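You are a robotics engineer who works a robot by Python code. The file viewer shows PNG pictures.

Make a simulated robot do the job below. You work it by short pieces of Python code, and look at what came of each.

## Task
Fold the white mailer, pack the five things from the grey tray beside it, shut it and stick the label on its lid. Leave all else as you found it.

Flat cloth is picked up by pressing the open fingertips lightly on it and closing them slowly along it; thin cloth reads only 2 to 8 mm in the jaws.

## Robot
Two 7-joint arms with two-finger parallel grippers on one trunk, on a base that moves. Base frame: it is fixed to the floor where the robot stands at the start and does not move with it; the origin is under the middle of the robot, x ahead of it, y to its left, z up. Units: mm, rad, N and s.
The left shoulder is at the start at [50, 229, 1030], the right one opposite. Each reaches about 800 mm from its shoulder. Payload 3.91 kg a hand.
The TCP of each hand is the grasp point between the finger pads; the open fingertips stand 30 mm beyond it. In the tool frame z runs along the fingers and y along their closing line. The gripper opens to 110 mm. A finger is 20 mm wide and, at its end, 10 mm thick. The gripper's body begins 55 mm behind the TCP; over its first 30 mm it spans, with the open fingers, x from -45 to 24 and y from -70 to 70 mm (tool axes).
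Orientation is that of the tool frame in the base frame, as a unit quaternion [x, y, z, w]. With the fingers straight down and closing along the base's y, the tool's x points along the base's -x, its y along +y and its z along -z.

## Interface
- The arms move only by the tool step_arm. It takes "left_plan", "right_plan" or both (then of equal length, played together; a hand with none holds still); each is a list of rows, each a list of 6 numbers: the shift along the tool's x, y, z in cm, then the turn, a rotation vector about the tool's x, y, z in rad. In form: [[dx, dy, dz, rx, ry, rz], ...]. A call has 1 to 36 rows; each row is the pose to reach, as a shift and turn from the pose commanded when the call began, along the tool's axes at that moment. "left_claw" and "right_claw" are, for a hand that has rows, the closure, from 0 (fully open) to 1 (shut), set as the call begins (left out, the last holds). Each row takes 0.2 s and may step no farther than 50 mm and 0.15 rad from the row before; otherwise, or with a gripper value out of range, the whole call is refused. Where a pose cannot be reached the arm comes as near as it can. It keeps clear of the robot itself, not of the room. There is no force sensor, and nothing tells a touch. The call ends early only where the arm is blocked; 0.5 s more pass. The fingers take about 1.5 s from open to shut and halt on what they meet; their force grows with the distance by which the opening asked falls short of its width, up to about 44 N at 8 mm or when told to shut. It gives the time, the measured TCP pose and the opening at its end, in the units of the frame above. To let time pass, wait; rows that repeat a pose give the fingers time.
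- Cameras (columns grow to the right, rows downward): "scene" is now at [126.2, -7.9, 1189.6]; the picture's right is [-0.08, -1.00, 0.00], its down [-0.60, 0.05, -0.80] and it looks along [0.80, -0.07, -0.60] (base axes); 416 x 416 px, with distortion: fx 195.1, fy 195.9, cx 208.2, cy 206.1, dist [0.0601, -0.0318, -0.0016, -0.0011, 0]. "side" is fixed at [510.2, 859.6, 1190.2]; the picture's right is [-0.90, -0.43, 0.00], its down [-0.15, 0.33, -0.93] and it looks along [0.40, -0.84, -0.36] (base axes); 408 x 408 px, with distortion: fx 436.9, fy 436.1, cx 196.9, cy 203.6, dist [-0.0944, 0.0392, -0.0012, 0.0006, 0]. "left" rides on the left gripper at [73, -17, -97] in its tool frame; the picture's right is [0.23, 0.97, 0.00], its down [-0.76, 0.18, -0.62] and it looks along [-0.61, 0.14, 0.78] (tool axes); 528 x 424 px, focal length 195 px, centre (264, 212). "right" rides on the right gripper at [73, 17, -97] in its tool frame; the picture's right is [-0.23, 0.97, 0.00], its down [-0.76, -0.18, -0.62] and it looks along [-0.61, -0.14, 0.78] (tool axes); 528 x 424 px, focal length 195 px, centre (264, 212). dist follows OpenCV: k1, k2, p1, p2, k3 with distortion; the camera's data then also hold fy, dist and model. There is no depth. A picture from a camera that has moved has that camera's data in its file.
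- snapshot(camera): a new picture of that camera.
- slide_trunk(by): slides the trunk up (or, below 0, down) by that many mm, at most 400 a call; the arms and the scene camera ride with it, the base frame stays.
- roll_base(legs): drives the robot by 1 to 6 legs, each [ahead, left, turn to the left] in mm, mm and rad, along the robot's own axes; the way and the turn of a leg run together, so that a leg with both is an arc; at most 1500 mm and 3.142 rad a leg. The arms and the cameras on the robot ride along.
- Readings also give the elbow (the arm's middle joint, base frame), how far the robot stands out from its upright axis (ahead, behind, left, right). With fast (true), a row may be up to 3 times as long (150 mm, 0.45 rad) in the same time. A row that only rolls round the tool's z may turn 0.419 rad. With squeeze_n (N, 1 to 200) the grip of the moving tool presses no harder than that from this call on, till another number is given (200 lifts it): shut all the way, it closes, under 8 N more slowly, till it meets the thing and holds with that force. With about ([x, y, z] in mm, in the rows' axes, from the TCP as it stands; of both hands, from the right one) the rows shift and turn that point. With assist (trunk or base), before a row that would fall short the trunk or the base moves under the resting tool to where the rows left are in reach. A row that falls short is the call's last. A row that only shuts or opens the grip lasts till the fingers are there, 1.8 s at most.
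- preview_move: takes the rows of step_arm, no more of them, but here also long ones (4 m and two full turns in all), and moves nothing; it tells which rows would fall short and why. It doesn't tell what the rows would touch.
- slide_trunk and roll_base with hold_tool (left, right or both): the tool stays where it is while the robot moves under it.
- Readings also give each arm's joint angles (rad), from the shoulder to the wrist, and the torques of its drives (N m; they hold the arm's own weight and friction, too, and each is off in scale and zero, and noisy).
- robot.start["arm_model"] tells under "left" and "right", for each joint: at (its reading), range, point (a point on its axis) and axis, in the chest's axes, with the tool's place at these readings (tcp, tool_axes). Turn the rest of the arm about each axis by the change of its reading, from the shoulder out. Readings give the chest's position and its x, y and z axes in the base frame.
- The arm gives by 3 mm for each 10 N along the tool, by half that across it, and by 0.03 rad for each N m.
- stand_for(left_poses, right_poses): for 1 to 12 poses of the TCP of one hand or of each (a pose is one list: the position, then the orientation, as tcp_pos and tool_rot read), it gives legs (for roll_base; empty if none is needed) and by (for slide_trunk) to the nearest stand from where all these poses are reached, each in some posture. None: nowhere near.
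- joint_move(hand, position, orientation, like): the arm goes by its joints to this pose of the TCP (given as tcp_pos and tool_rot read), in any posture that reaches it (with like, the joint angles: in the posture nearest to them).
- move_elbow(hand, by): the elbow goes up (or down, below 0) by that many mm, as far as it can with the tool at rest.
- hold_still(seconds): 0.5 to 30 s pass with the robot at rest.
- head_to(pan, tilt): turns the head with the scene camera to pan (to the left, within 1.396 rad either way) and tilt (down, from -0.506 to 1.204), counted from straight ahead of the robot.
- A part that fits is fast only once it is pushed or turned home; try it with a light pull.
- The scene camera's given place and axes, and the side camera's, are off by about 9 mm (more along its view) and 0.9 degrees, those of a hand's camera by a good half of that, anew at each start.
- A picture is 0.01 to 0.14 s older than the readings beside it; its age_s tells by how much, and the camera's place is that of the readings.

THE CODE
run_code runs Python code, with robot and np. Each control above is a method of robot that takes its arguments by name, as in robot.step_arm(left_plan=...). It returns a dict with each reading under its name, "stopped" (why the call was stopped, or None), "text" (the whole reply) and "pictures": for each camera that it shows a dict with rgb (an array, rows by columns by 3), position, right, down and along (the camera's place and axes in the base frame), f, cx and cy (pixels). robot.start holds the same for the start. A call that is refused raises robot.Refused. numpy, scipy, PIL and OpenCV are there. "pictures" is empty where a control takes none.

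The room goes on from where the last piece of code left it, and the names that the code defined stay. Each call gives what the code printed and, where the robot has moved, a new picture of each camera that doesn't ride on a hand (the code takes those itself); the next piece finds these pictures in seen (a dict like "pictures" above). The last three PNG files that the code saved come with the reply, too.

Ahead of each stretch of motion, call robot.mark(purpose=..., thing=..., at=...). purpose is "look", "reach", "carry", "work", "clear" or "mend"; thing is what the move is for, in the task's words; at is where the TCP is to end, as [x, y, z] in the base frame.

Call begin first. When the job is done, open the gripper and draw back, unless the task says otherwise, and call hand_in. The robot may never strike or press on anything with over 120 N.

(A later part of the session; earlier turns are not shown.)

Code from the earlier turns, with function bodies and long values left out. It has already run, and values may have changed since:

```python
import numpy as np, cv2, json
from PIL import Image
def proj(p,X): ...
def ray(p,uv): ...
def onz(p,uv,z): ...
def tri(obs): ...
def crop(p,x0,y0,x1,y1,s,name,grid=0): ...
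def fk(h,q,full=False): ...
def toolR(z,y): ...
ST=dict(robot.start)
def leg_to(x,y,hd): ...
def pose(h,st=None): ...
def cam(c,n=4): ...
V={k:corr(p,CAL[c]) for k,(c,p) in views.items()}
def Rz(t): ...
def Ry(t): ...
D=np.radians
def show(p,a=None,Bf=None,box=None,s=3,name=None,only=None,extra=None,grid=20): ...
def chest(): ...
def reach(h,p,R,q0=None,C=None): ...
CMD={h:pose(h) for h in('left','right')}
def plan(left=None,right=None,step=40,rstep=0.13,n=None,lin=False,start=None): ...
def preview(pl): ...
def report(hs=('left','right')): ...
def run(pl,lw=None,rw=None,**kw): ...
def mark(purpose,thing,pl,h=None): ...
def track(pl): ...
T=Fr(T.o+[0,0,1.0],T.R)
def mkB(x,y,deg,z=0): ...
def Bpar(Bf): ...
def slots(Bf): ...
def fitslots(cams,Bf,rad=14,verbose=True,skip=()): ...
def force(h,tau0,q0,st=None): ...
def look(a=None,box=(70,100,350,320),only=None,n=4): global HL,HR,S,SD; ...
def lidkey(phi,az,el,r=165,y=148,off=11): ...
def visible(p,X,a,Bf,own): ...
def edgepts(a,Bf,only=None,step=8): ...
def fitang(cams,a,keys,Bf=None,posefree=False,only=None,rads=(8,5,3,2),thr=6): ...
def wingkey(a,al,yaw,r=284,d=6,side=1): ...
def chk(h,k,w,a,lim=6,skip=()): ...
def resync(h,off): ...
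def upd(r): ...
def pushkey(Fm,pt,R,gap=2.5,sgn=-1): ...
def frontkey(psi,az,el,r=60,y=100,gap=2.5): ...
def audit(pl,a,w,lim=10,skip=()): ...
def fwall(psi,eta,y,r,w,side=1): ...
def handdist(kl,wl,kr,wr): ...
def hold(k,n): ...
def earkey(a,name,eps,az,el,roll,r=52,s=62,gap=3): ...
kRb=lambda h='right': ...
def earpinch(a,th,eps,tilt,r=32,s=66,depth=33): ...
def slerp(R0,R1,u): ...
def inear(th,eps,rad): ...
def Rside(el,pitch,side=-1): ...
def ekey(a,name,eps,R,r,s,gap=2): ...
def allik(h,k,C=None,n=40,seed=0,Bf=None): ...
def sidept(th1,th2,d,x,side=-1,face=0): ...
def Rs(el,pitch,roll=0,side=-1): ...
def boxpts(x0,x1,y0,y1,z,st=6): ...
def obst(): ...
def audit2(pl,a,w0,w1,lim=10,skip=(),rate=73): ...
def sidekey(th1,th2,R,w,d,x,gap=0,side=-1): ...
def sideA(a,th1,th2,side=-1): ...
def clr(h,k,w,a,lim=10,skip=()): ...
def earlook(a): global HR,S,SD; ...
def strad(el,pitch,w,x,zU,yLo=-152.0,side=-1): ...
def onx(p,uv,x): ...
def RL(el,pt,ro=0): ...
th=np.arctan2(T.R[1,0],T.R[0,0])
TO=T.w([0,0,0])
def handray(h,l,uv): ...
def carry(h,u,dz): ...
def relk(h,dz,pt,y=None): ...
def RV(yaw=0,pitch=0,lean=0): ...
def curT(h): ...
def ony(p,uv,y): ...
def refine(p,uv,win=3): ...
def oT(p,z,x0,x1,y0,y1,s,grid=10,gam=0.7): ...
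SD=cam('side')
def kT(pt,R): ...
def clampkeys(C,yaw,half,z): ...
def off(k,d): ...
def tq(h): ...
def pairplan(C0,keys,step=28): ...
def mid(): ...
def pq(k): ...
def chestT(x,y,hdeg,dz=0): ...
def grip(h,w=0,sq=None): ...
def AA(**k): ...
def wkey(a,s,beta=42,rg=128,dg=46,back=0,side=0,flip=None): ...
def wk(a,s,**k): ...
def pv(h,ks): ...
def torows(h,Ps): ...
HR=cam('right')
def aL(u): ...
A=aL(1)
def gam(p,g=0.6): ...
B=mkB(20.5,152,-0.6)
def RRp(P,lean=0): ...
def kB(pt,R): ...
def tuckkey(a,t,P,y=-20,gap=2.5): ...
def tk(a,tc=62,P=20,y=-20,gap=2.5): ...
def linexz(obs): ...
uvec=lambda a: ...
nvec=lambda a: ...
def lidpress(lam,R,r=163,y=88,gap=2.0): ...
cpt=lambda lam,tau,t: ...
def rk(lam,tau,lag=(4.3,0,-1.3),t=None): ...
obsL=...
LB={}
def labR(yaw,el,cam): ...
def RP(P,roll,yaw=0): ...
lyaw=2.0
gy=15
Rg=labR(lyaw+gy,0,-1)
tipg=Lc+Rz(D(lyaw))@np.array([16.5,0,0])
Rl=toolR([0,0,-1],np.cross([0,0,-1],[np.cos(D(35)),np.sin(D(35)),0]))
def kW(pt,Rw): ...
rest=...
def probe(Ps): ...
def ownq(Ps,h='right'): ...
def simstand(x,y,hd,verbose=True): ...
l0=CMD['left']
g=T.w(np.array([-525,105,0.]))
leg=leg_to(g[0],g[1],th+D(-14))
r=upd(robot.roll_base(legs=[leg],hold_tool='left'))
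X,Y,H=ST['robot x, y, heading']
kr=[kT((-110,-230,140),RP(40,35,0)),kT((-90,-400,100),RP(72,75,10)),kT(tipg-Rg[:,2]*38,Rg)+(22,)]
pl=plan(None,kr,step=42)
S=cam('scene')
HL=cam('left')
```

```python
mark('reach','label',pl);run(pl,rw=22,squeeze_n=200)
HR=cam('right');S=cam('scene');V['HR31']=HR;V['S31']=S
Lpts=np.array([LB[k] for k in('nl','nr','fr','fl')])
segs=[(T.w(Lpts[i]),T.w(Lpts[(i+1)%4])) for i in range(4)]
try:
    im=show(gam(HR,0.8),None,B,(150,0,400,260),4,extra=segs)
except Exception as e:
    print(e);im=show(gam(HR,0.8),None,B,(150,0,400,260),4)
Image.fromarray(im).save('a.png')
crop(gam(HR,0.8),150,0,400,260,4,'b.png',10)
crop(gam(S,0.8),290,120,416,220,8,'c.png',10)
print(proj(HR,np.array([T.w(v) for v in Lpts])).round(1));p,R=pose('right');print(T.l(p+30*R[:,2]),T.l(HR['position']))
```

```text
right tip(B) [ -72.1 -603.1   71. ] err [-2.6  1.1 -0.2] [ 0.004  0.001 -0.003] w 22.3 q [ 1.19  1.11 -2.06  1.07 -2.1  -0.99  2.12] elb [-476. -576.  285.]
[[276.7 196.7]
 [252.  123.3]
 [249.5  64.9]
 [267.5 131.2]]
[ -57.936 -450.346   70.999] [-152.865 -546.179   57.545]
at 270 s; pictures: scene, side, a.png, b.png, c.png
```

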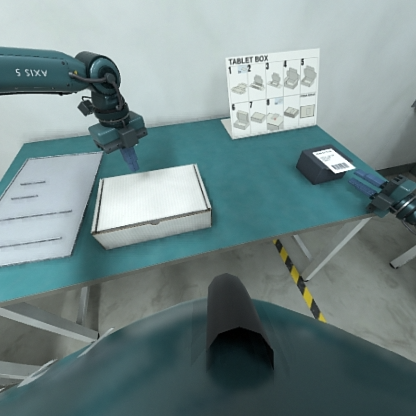

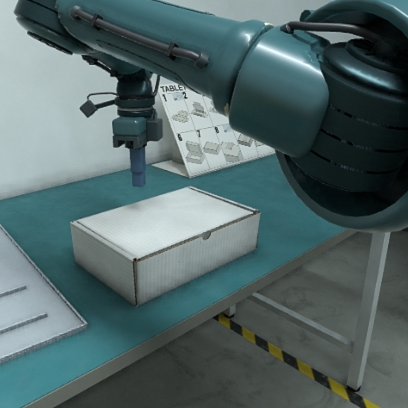

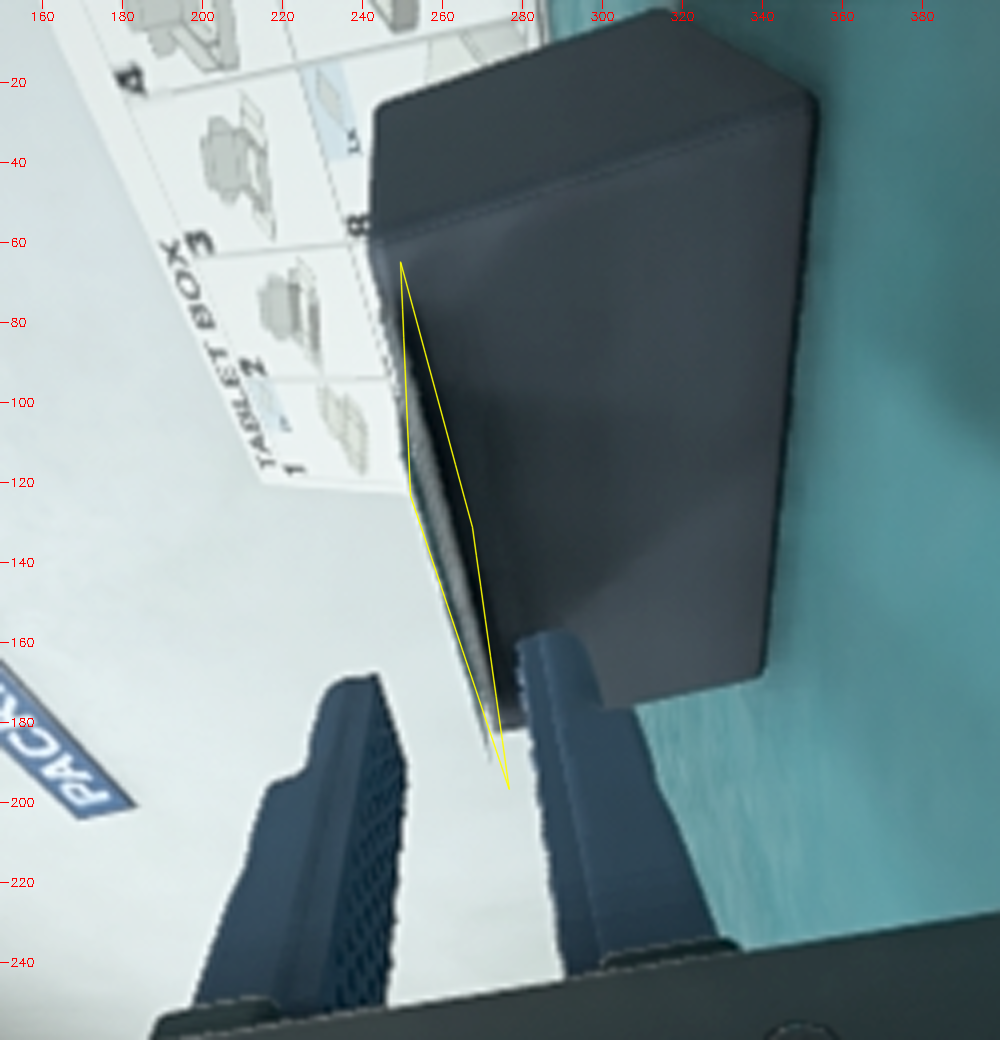

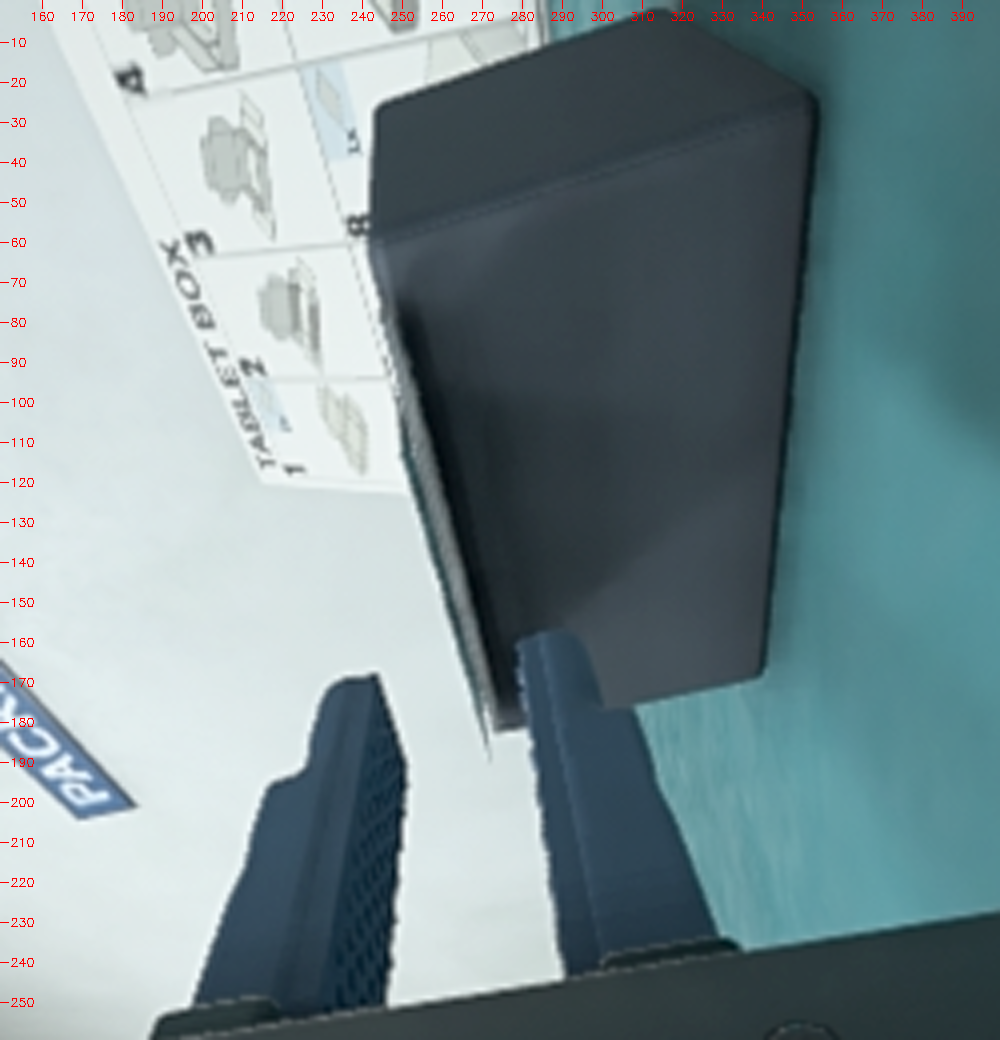

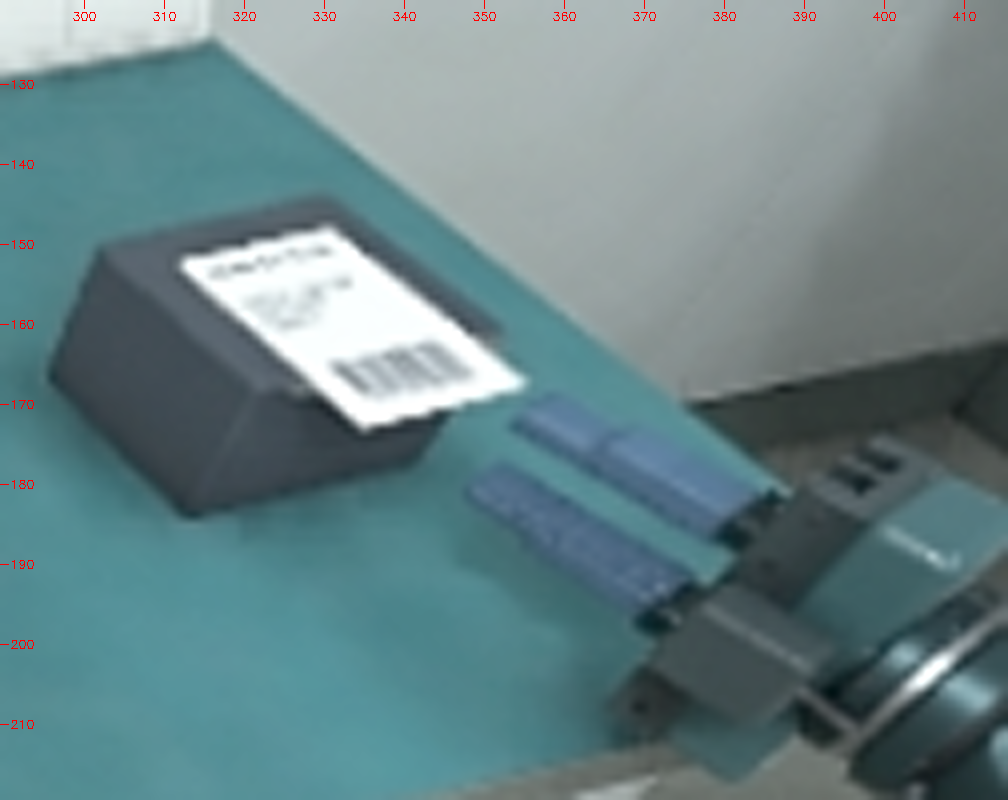

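```python
crop(gam(HR,0.7),235,60,300,200,8,'b.png',5)
new={'nl':[('HR31',(272,190)),('S31',(334.6,173.4))],'nr':[('HR31',(250,113)),('S31',(355.4,167.2))],'fl':[('S31',(312,151.8))],'fr':[('S31',(331,147.6))]}
for k,o in new.items():
    if len(o)>1:
        X,res=tri([(V[c],uv) for c,uv in o]);print(k,'now',T.l(X).round(1),np.round(res,1))
    X,res=tri([(V[c],uv) for c,uv in o+obsL[k]]);print(k,'all',T.l(X).round(1),np.round(res,1))
p,R=pose('right')
for sgn in(1,-1):
    for a_ in(10,-10):
        X=p+R@np.array([a_,sgn*11.15,30]);print(sgn,a_,T.l(X).round(1),proj(HR,X)[0].round(1),proj(S,X)[0].round(1))
```

```text
nl now [ -33.8 -407.9   70.1] [3.4 3.4]
nl all [ -35.  -406.2   68.8] [5.7 1.2 1.8 0.7 2.  0.5 2.5]
nr now [ -30.  -482.1   71.7] [1. 1.]
nr all [ -32.2 -481.9   70.9] [2.2 1.9 0.9 0.6 1.1 2.4]
fl all [  78.7 -399.4   70.4] [2.2 1.3 1.5 1.4 1.8]
fr all [  81.8 -473.8   72.3] [1.3 0.7 1.4 1.2 0.2]
1 10 [ -55.1 -459.9   59.8] [280.1 162.1] [353.1 176.2]
1 -10 [ -60.8 -440.7   59.9] [285.2 188. ] [348.9 178.5]
-1 10 [ -55.  -460.    82.1] [246.9 169.5] [357.1 170.5]
-1 -10 [ -60.8 -440.8   82.2] [254.8 194.1] [352.9 172.8]
at 270 s; pictures: b.png
```

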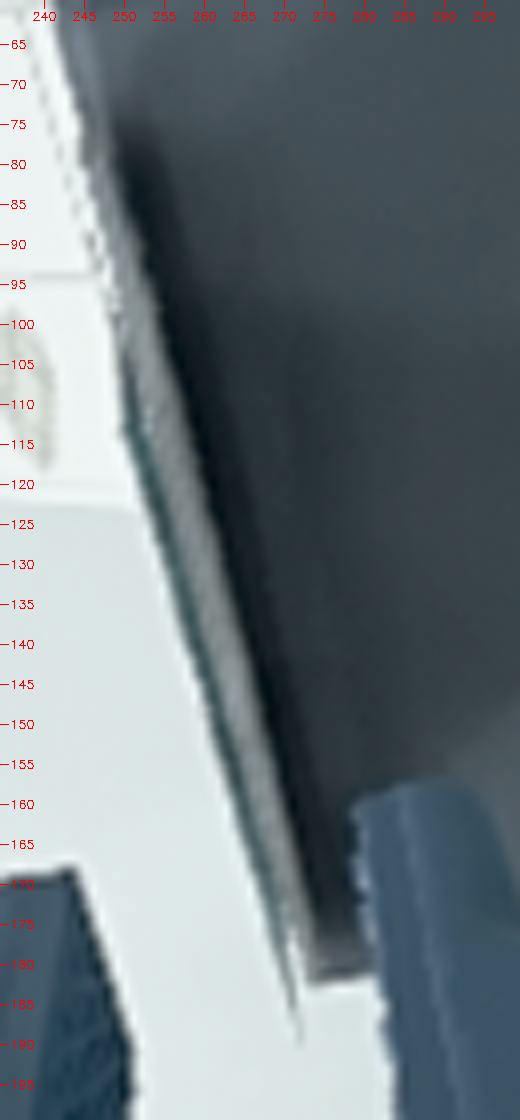

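```python
def atY(p,uv,y):
    o=T.l(p['position']);d=T.R.T@ray(p,uv)[0];return (o+d*(y-o[1])/d[1]).round(1)
c=np.array([2.4,2.0])
print('nl',atY(HR,np.array([272,190.5])+c,-404.5),'nr',atY(HR,np.array([250,113])+c,-479.5))
print('bar left',atY(HR,np.array([273,182])+c,-395),'bar right',atY(HR,np.array([245,77])+c,-487))
for k,uv in(('nl',(334.6,173.4)),('nr',(355.4,167.2)),('fl',(312,151.8)),('fr',(331,147.6)),('bar',(326.3,168.8))): print(k,T.l(onz(S,uv,TO[2]+70.5)[0]).round(1))
```

```text
nl [ -32.1 -404.5   71.5] nr [ -27.  -479.5   71.7]
bar left [ -12.8 -395.    70.2] bar right [   9.3 -487.    72. ]
nl [ -38.  -402.6   70.5]
nr [ -29.9 -482.    70.5]
fl [  81.5 -402.4   70.5]
fr [  84.8 -478.3   70.5]
bar [ -11.8 -392.5   70.5]
at 270 s; pictures: none, as the robot has not moved
```

```python
tipg=np.array([-15.3,-441.3,71.4])
pl=plan(None,[kT(tipg,Rg)],step=14)
mark('reach','label',pl);run(pl,rw=12)
p,R=pose('right');print(T.l(p+30*R[:,2]))
HR=cam('right');S=cam('scene');V['HR32']=HR;V['S32']=S
crop(gam(HR,0.7),200,40,340,250,5,'b.png',10);crop(gam(S,0.8),290,130,390,210,10,'c.png',10)
for a_ in(10,-10):
    print(proj(HR,p+R@np.array([a_,0,30]))[0].round(1))
```

```text
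right tip(B) [ -32.4 -592.9   72.6] err [-2.8  0.9  1.2] [ 0.004  0.001 -0.003] w 12.1 q [ 1.2   1.   -2.04  0.97 -2.09 -0.95  2.15] elb [-448. -565.  274.]
[ -18.061 -440.508   72.599]
[261.5 165.8]
[268.2 191. ]
at 271 s; pictures: scene, side, b.png, c.png
```

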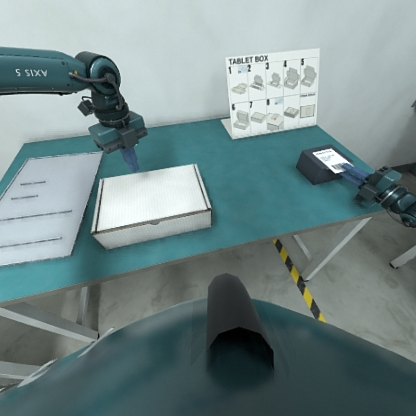

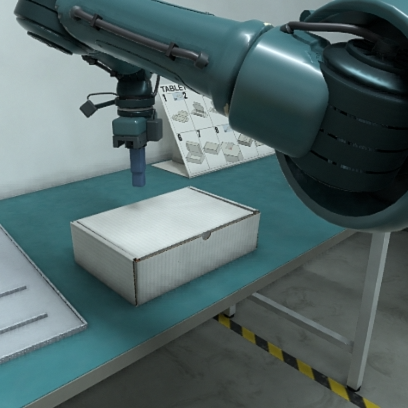

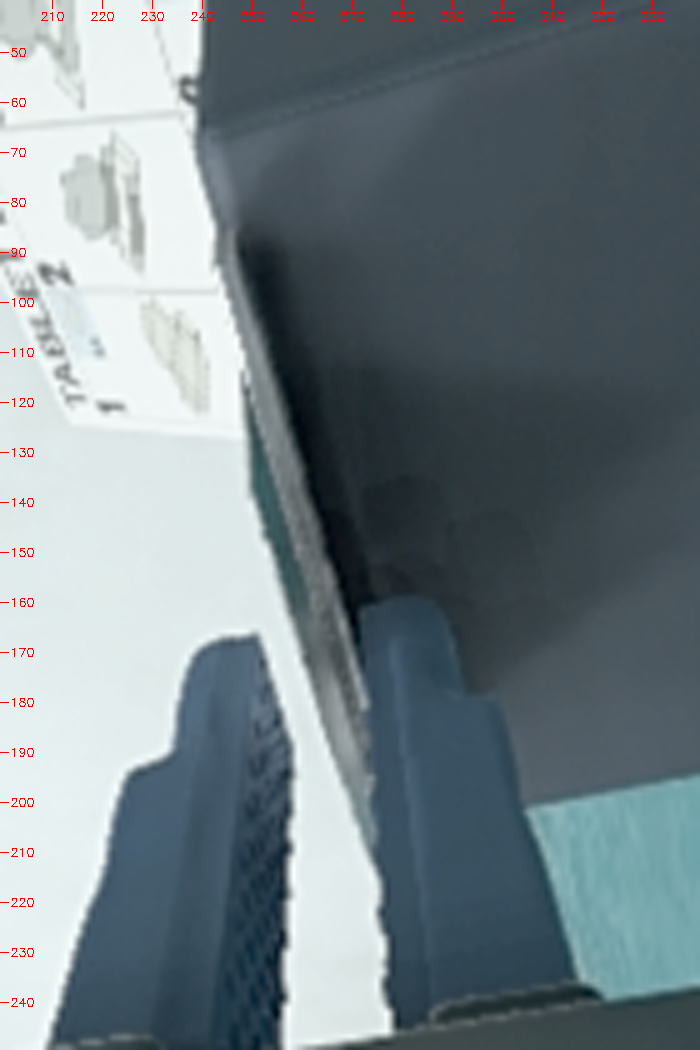

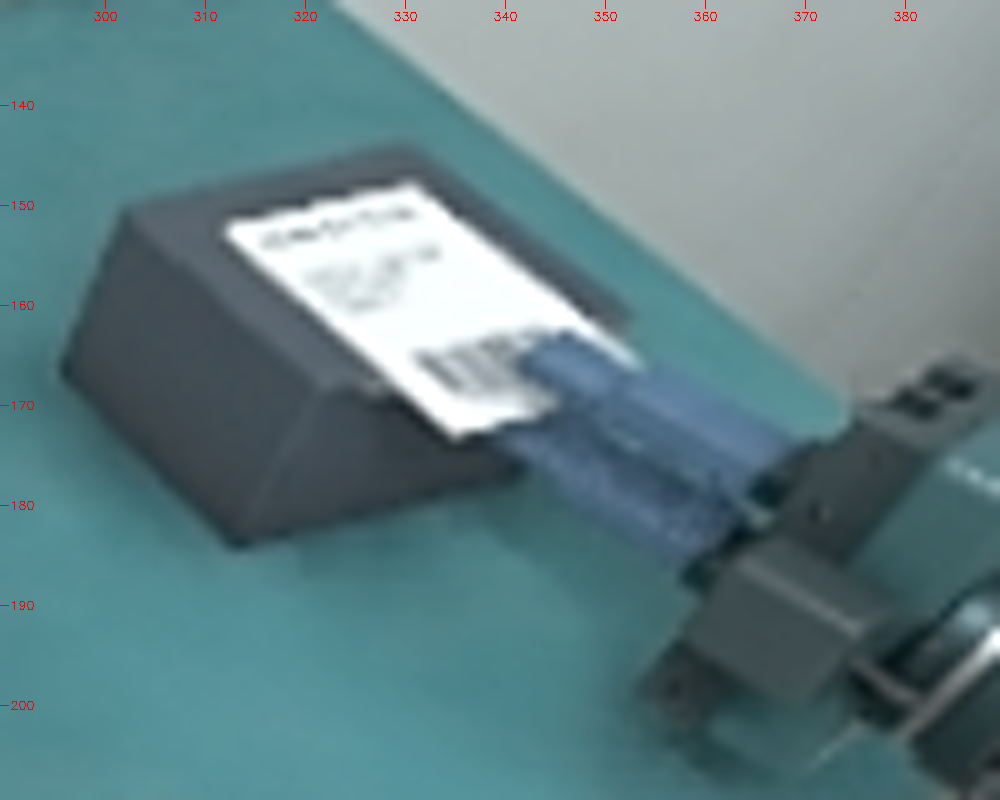

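```python
X,res=tri([(V['HR31'],np.array([250,113])+c),(V['HR32'],np.array([249.5,138])+c)]);print('nr',T.l(X).round(1),res)
X2,res=tri([(V['HR31'],np.array([245,77])+c),(V['HR32'],np.array([243,91])+c)]);print('bar r',T.l(X2).round(1),res)
p,R=pose('right');print('corners of tip',[T.l(p+R@np.array([a_,0,30])).round(1) for a_ in(10,-10)])
depth=T.l(p+30*R[:,2])[0]-(T.l(X)[0]-38*np.tan(D(2)));print('depth',depth)
if depth>9:
    mark('reach','label',{'right':[CMD['right']]});grip('right',0,20)
    HR=cam('right');S=cam('scene');V['HR33']=HR;V['S33']=S
    crop(gam(HR,0.7),200,40,340,250,5,'b.png',10);crop(gam(S,0.8),290,130,390,210,10,'c.png',10)
```

```text
nr [ -33.2 -482.7   70.8] [0.28707955111724276, 0.2870795511172661]
bar r [ -20.8 -497.8   69. ] [0.3623884100845063, 0.36238841008464984]
corners of tip [array([ -15.2, -450.1,   72.6]), array([ -21. , -430.9,   72.6])]
depth 16.49928964330032
right tip(B) [ -32.4 -593.    72.7] err [-2.8  0.7  1.4] [ 0.001  0.003 -0.003] w 0.0 q [ 1.2   1.   -2.04  0.97 -2.09 -0.95  2.15] elb [-448. -565.  274.]
at 272 s; pictures: scene, side, b.png, c.png
```

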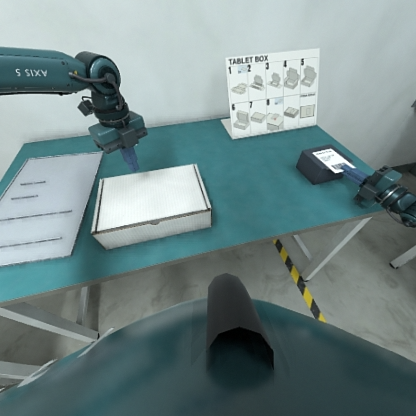

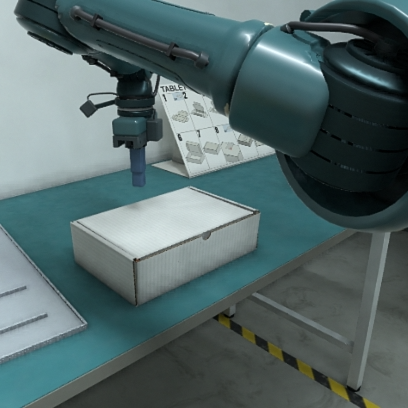

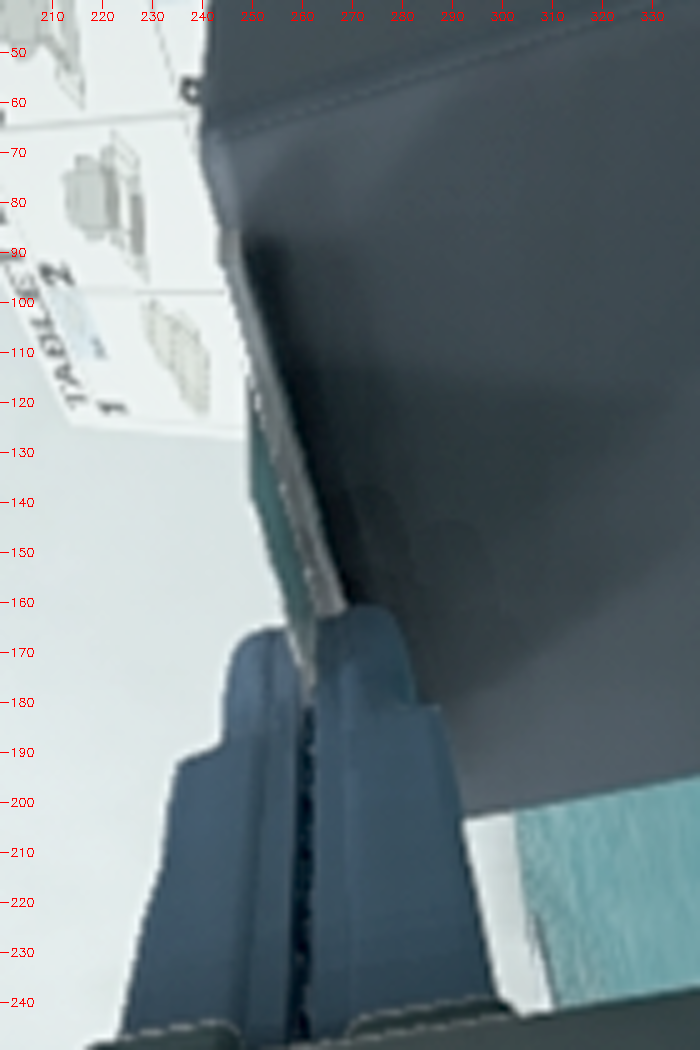

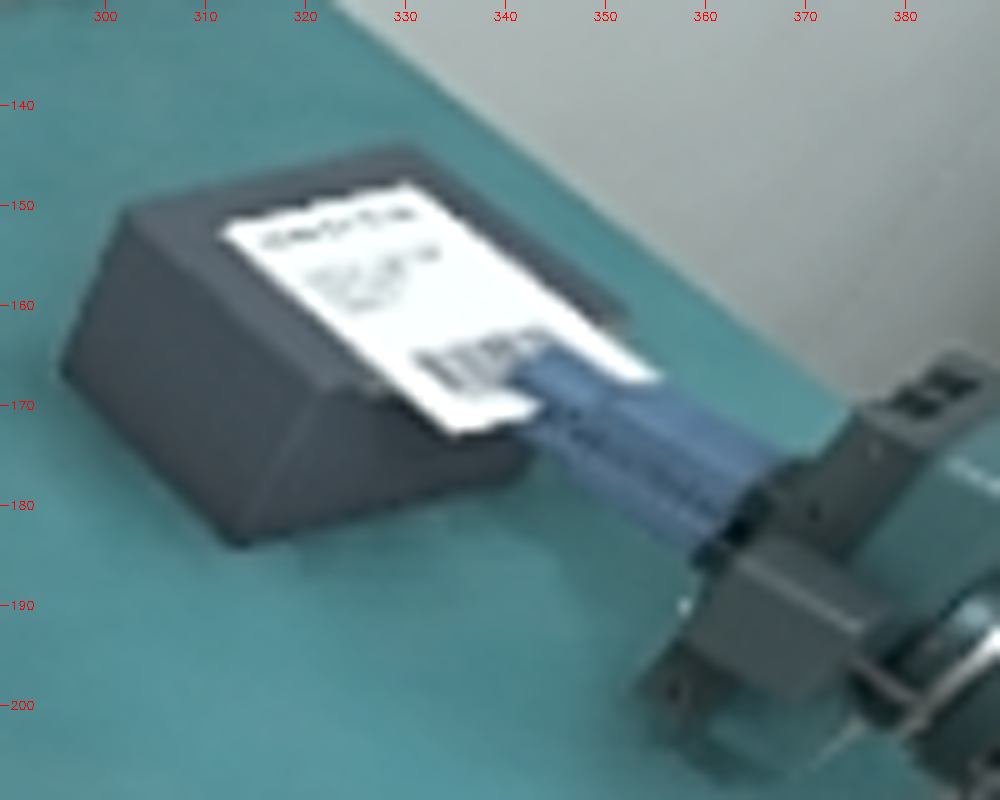

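```python
r0=CMD['right']
pl=plan(None,[off(r0,[-10,0,3])+(8,),off(r0,[-42,2,18])+(20,),off(r0,[-72,30,40])],step=30)
mark('carry','label',pl);run(pl)
HR=cam('right');S=cam('scene');V['HR34']=HR;V['S34']=S
crop(gam(HR,0.7),180,0,400,250,4,'b.png',10);crop(gam(S,0.8),280,125,400,215,9,'c.png',10)
p,R=pose('right');print(T.l(p+30*R[:,2]))
```

```text
right tip(B) [-103.9 -563.8  111.3] err [-2.   0.7 -0.1] [ 0.004  0.001 -0.003] w 0.0 q [ 1.28  1.33 -2.02  1.46 -2.12 -0.82  1.98] elb [-534. -587.  312.]
[ -89.297 -410.696  111.299]
at 275 s; pictures: scene, side, b.png, c.png
```

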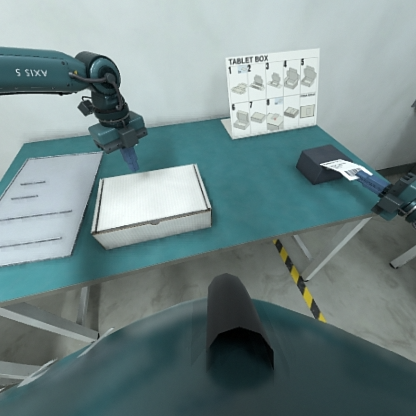

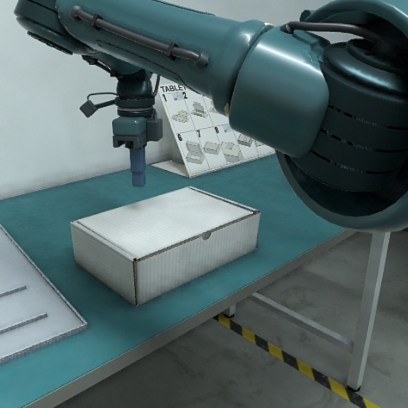

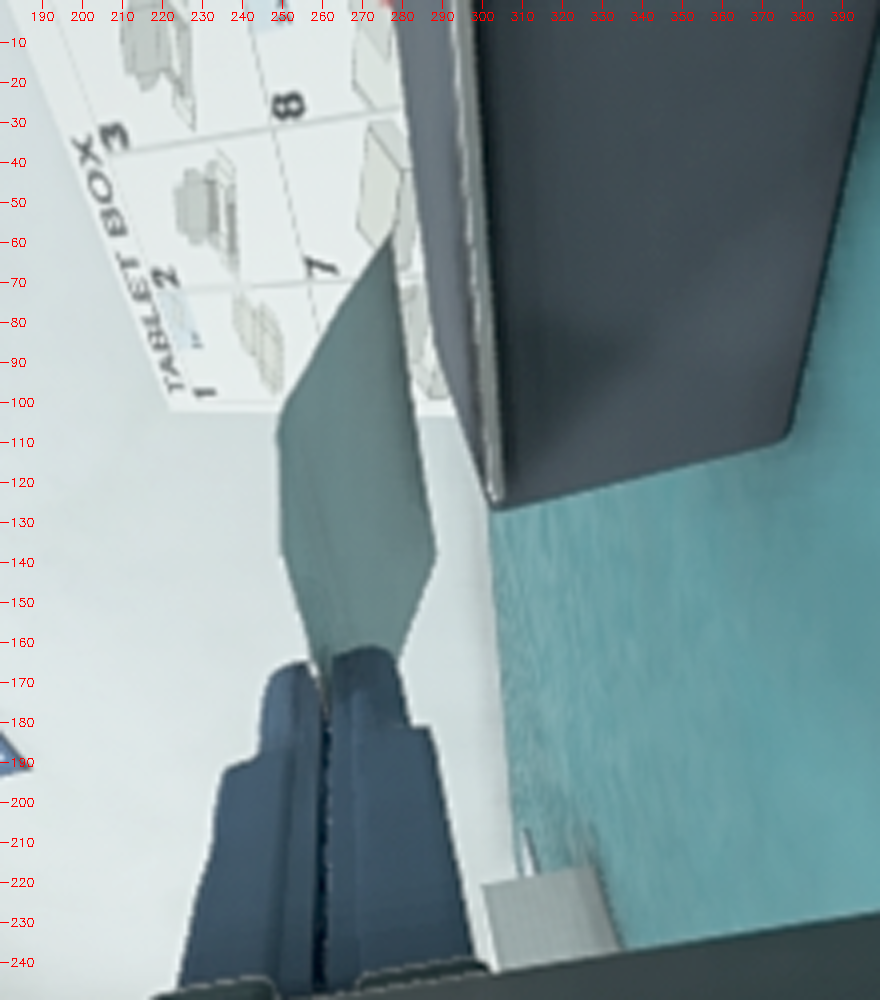

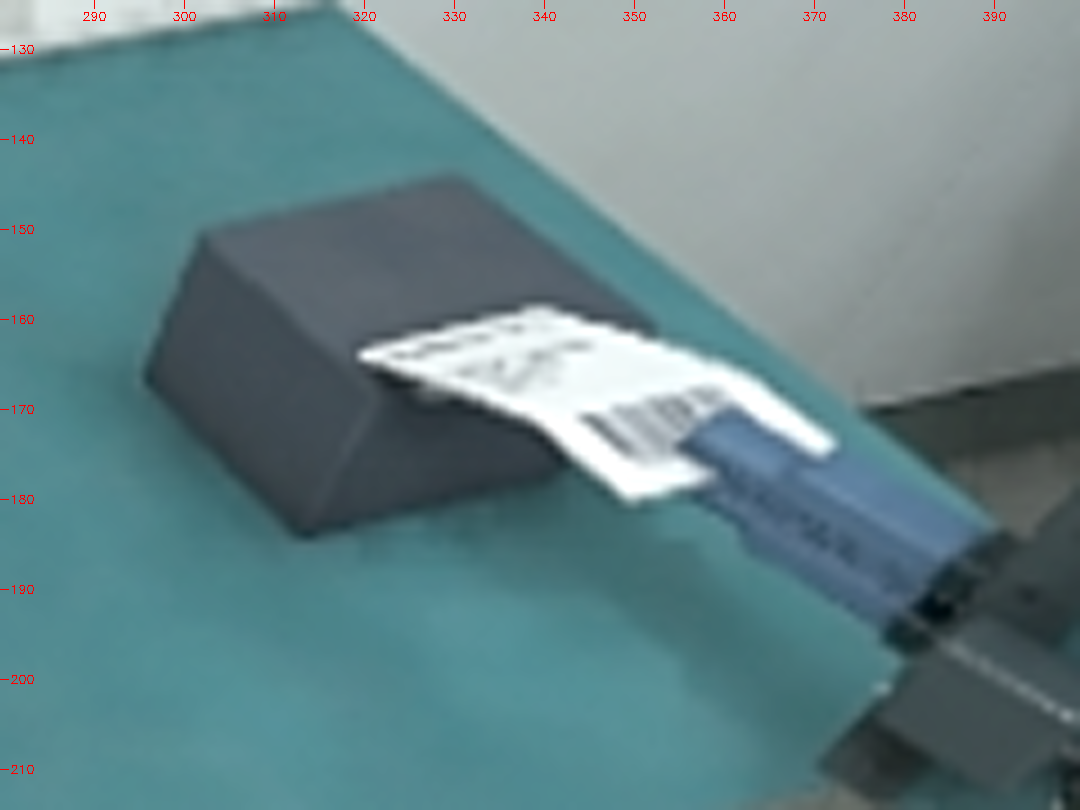

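```python
p,R=pose('right');tp=T.l(p+30*R[:,2]);LS={}
for k,a_,b_ in[('fr',(277.5,57),(339.7,158.5)),('fl',(288.5,137),(319.3,164)),('br',(248.7,106),(360,164.7)),('nr',(250,138),(372.3,174.3))]:
    X,res=tri([(HR,np.array(a_)+c),(S,b_)]);LS[k]=Rz(D(-lyaw))@(T.l(X)-tp);print(k,LS[k].round(1),np.round(res,1))
for k,b_ in[('nl',(349.5,180.3)),('bl',(339,171.2)),('nr',(372.3,174.3)),('br',(360,164.7))]:
    print(k,(Rz(D(-lyaw))@(T.l(onz(S,b_,TO[2]+tp[2])[0])-tp)).round(1))
# profile of the right edge, from the hand camera, on the plane of that edge
o=Rz(D(-lyaw))@(T.l(HR['position'])-tp)
for uv in[(250,138),(249,120),(248.7,106),(254,95),(260,84),(264,77),(270,68),(277.5,57)]:
    d=Rz(D(-lyaw))@T.R.T@ray(HR,np.array(uv)+c)[0];print(uv,(o+d*(-40-o[1])/d[1]).round(1))
crop(gam(HR,0.9),235,45,305,175,8,'b.png',5);
```

```text
fr [ 94.3 -37.3 -26.4] [0.9 0.9]
fl [ 92.2  36.9 -27.2] [0.1 0.1]
br [ 27.1 -36.   -0.7] [0.3 0.3]
nr [-15.1 -39.9  -2.4] [0.6 0.6]
nl [-18.9  38.8   0. ]
bl [20.8 39.   0. ]
nr [-17.4 -35.2   0. ]
br [ 26.7 -35.4   0. ]
(250, 138) [-14.7 -40.   -1.8]
(249, 120) [  2.2 -40.   -1.7]
(248.7, 106) [ 17.9 -40.   -1.9]
(254, 95) [ 30.1 -40.   -5.6]
(260, 84) [ 43.6 -40.  -10.3]
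(264, 77) [ 53.  -40.  -13.7]
(270, 68) [ 65.8 -40.  -19. ]
(277.5, 57) [ 83.2 -40.  -26.5]
at 275 s; pictures: b.png
```

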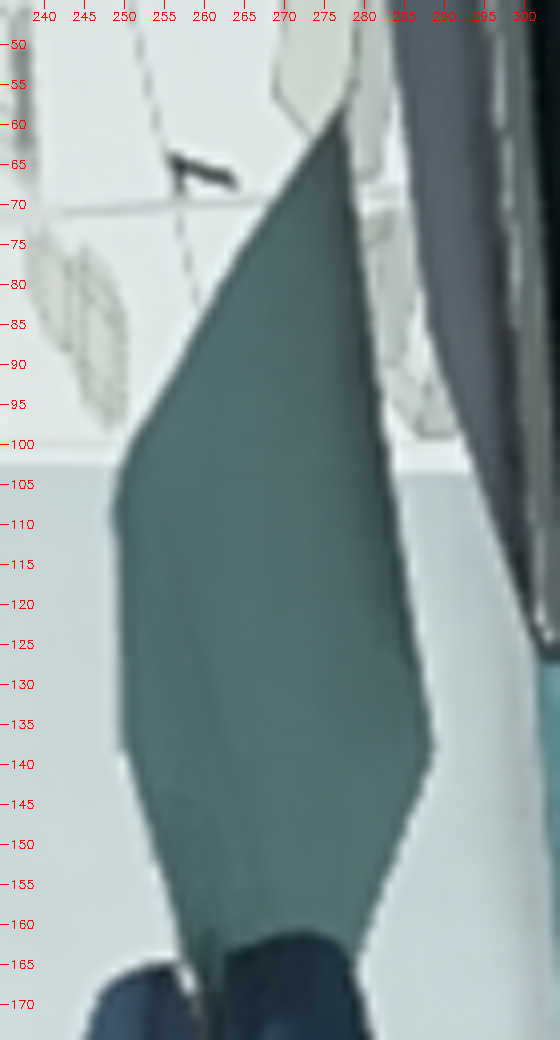

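```python
LC=np.array([25.5,155.3]);Rv=toolR([0,0,-1],np.cross([0,0,-1],[1,0,0]))
def Rlab(al): return Rz(D(-0.2))@Ry(D(al))@labR(gy,0,-1)
kr=[kT((-85,-300,135),Rlab(0)),kT((-50,-20,140),Rlab(0)),kT((-16,130,134),Rlab(0))+(34,),kT((-9,155.3,122),Rlab(0))+(18,)]
pl=plan([kT((64,155.3,142),Rv)],kr,step=40)
preview(pl);audit2({'right':pl['right']},A,0,0,lim=10,skip=('tablet',));print(min(handdist(a,30,b,0)[0] for a,b in zip(pl['left'],pl['right'])))
mark('carry','label',pl,'right');run(pl,lw=30)
HL=cam('left');HR=cam('right');S=cam('scene');SD=cam('side');V['HL35']=HL;V['HR35']=HR;V['S35']=S;V['SD35']=SD
Image.fromarray(np.vstack([show(gam(HL,1.3),None,B,s=2),show(HR,None,B,s=2)])).save('hands.png')
crop(gam(SD,1.2),60,130,300,320,4.5,'c.png',10);crop(gam(S,1.3),80,130,240,270,6,'a.png',10)
p,R=pose('right');print(T.l(p+30*R[:,2]))
```

```text
preview 18 rows: every row is in reach
right 15 [-35. -19. 133.] w0 [(7.7, 'front', 'rail')] ik 0.0 elbow [-275. -213.  193.]
right 16 [-31.  -3. 126.] w0 [(3.5, 'front', 'rail'), (5.6, 'front', 'rail')] ik 0.0 elbow [-272. -197.  189.]
right 17 [-30.   3. 122.] w0 [(2.0, 'front', 'rail'), (2.7, 'front', 'rail')] ik 0.0 elbow [-272. -190.  187.]
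61.5
left tip(B) [ 43.2   4.1 141.2] err [-0.1  0.2 -0.8] [0.003 0.005 0.006] w 30.1 q [ 1.89  0.48 -2.06  1.29 -1.2   1.34  0.94] elb [-147.  224.  424.]
right tip(B) [-31.7   4.5 121.5] err [-2.2  1.5 -0.5] [0.004 0.003 0.001] w 0.0 q [ 1.09  0.06 -1.83  1.66 -0.6  -1.23  0.23] elb [-284. -343.  194.]
[-11.167 156.863 121.465]
at 279 s; pictures: scene, side, hands.png, c.png, a.png
```

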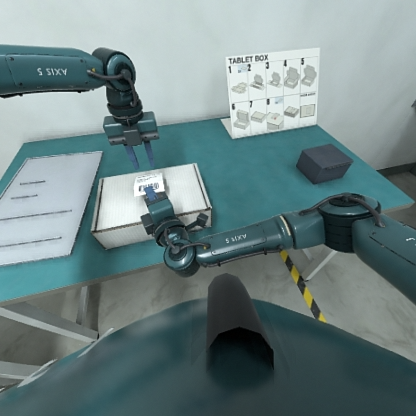

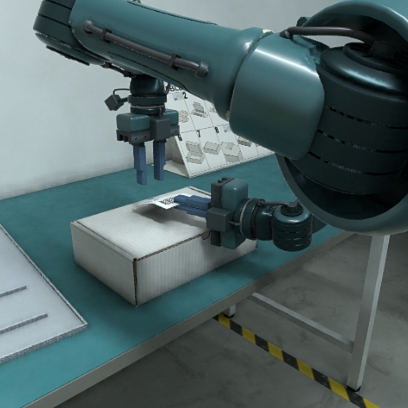

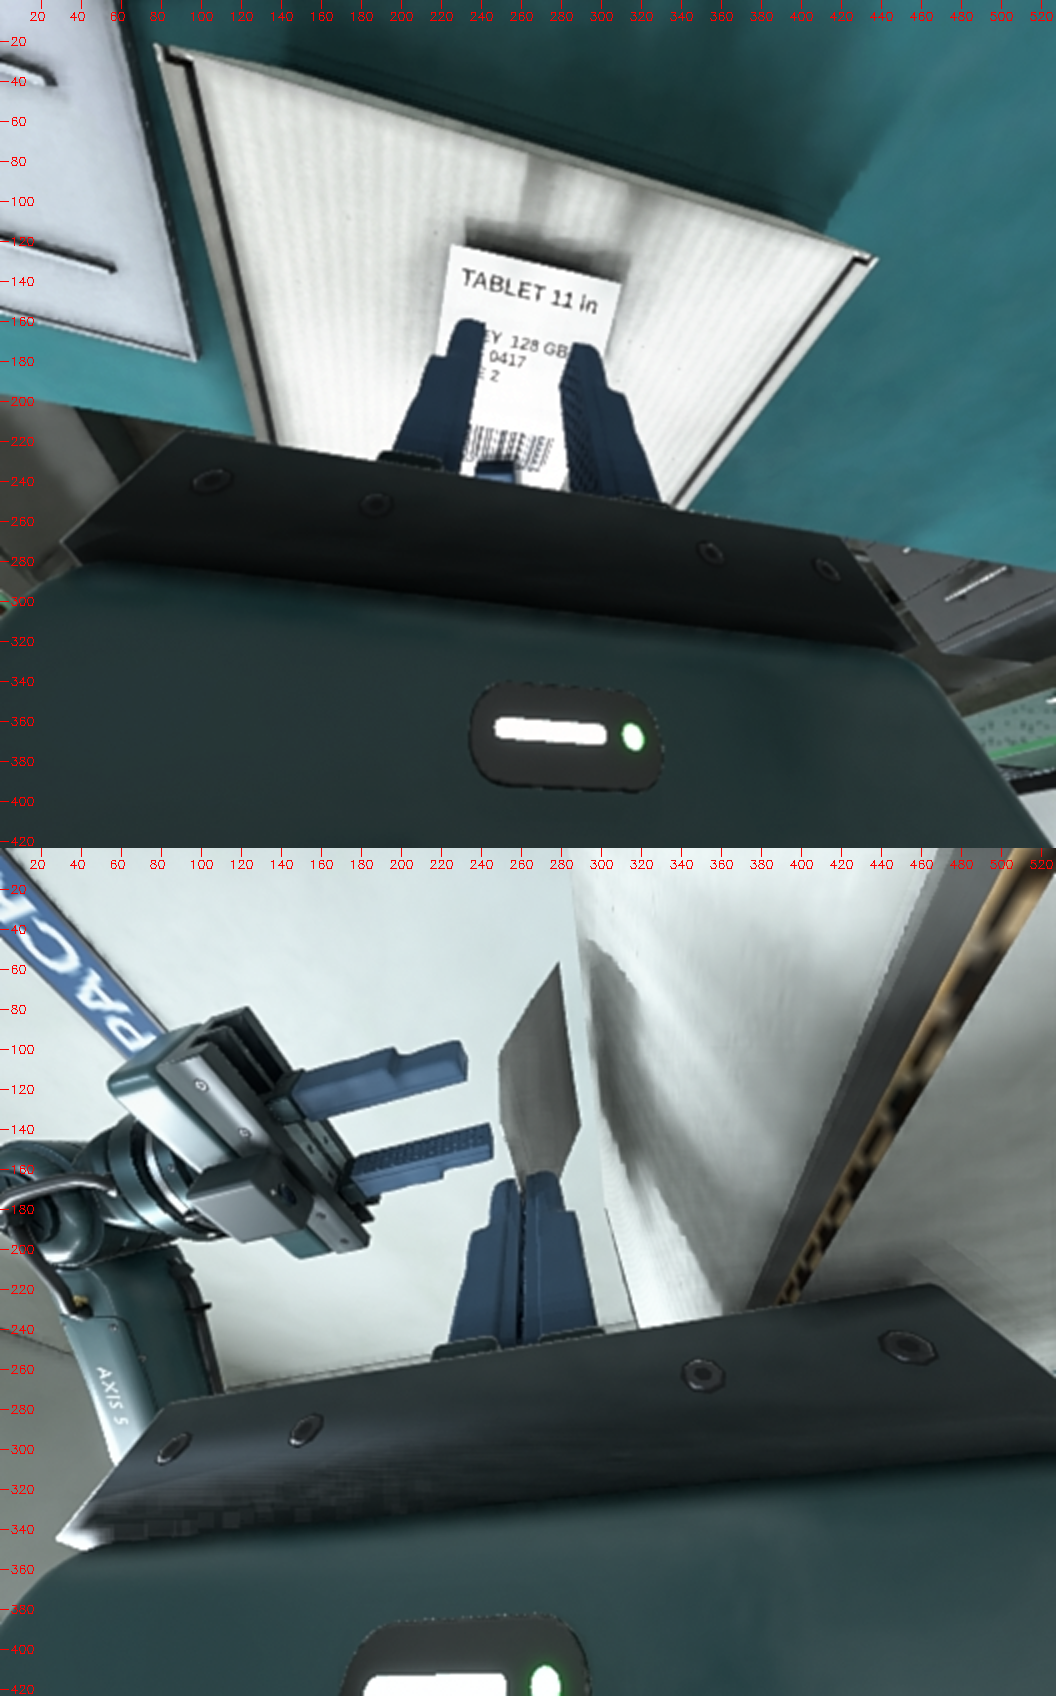

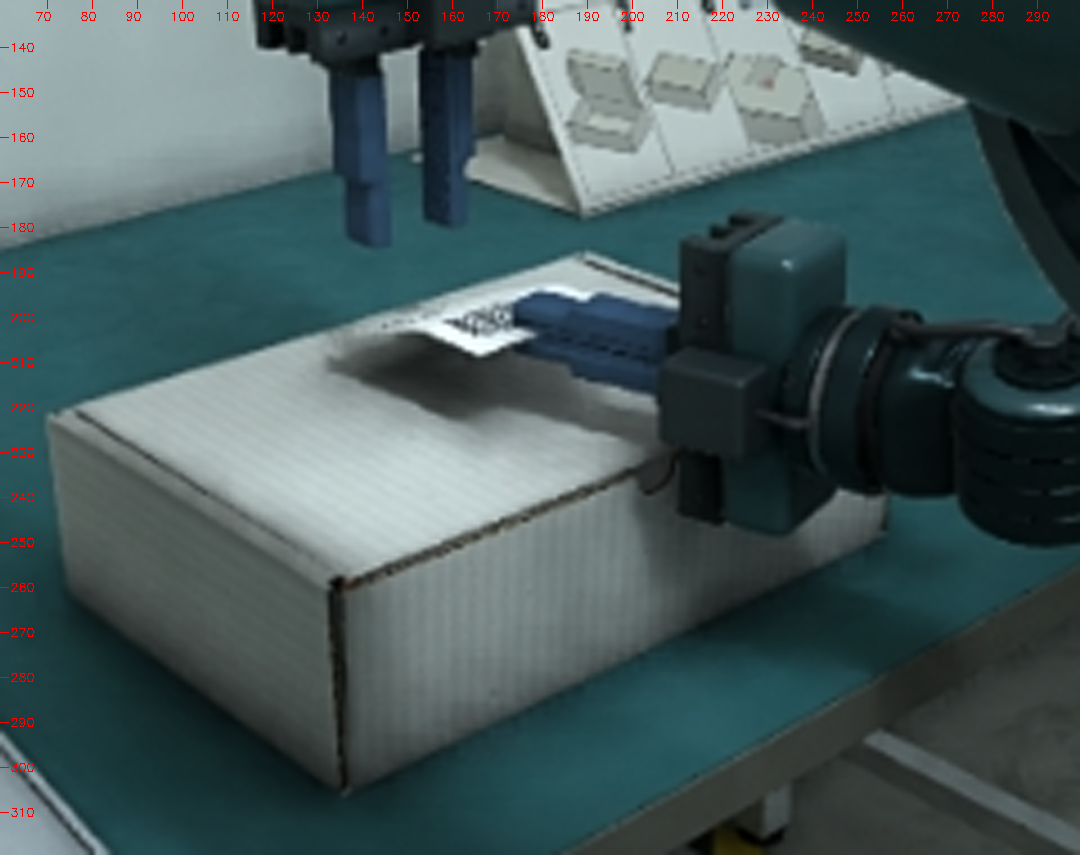

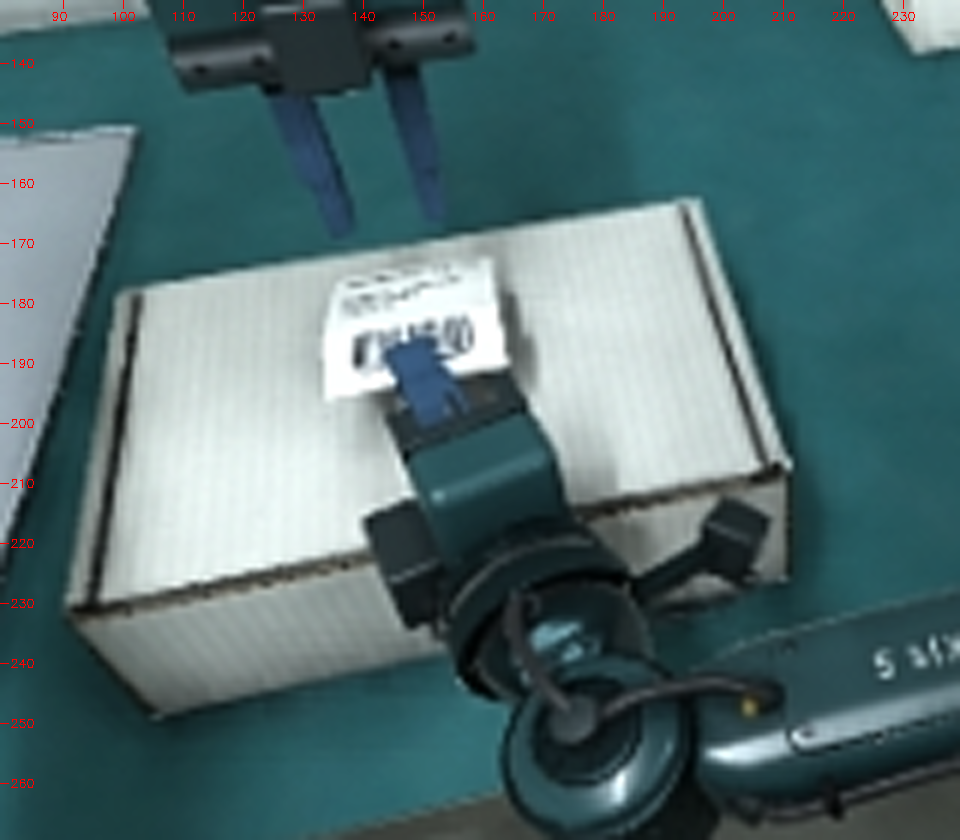

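```python
for k,a_,b_ in[('fl',(225,121.3),(289.5,138)),('fr',(310,141),(278.7,56.5))]:
    X,res=tri([(HL,a_),(HR,np.array(b_)+c)]);print(k,T.l(X).round(1),np.round(res,1),T.l(onz(HL,a_,TO[2]+94)[0]).round(1))
Image.fromarray(oT(gam(HL,1.6),83.5,-100,140,-20,320,3.5,10,gam=1)).save('b.png')
for al,z,x in[(0,121.5,-9),(0,111,-9),(3,107,-10),(6,103,-11),(8,100,-11.5)]:
    k=kT((x-1,155,z),Rlab(al));print(al,z,clr('right',(B.l(k[0]),B.R.T@k[1]),0,A,12,skip=('tablet',))[:4])
```

```text
fl [ 82.7 194.2  93.5] [0.9 0.9] [ 83.4 193.4  94. ]
fr [ 84.6 118.3  94.1] [1.5 1.5] [ 85.  116.8  94. ]
0 121.5 [(2.9, 'front', 'rail'), (11.1, 'tuck', 'rail'), (11.6, 'lid', 'rail')]
0 111 [(2.9, 'front', 'rail'), (10.7, 'tuck', 'rail'), (11.6, 'lid', 'rail')]
3 107 [(5.2, 'front', 'rail'), (10.7, 'lid', 'F+')]
6 103 [(7.4, 'front', 'rail'), (7.9, 'lid', 'F+'), (10.3, 'lid', 'f+'), (11.9, 'tuck', 'F+')]
8 100 [(6.0, 'lid', 'F+'), (7.5, 'lid', 'f+'), (8.5, 'front', 'rail'), (10.9, 'tuck', 'F+')]
at 279 s; pictures: b.png
```

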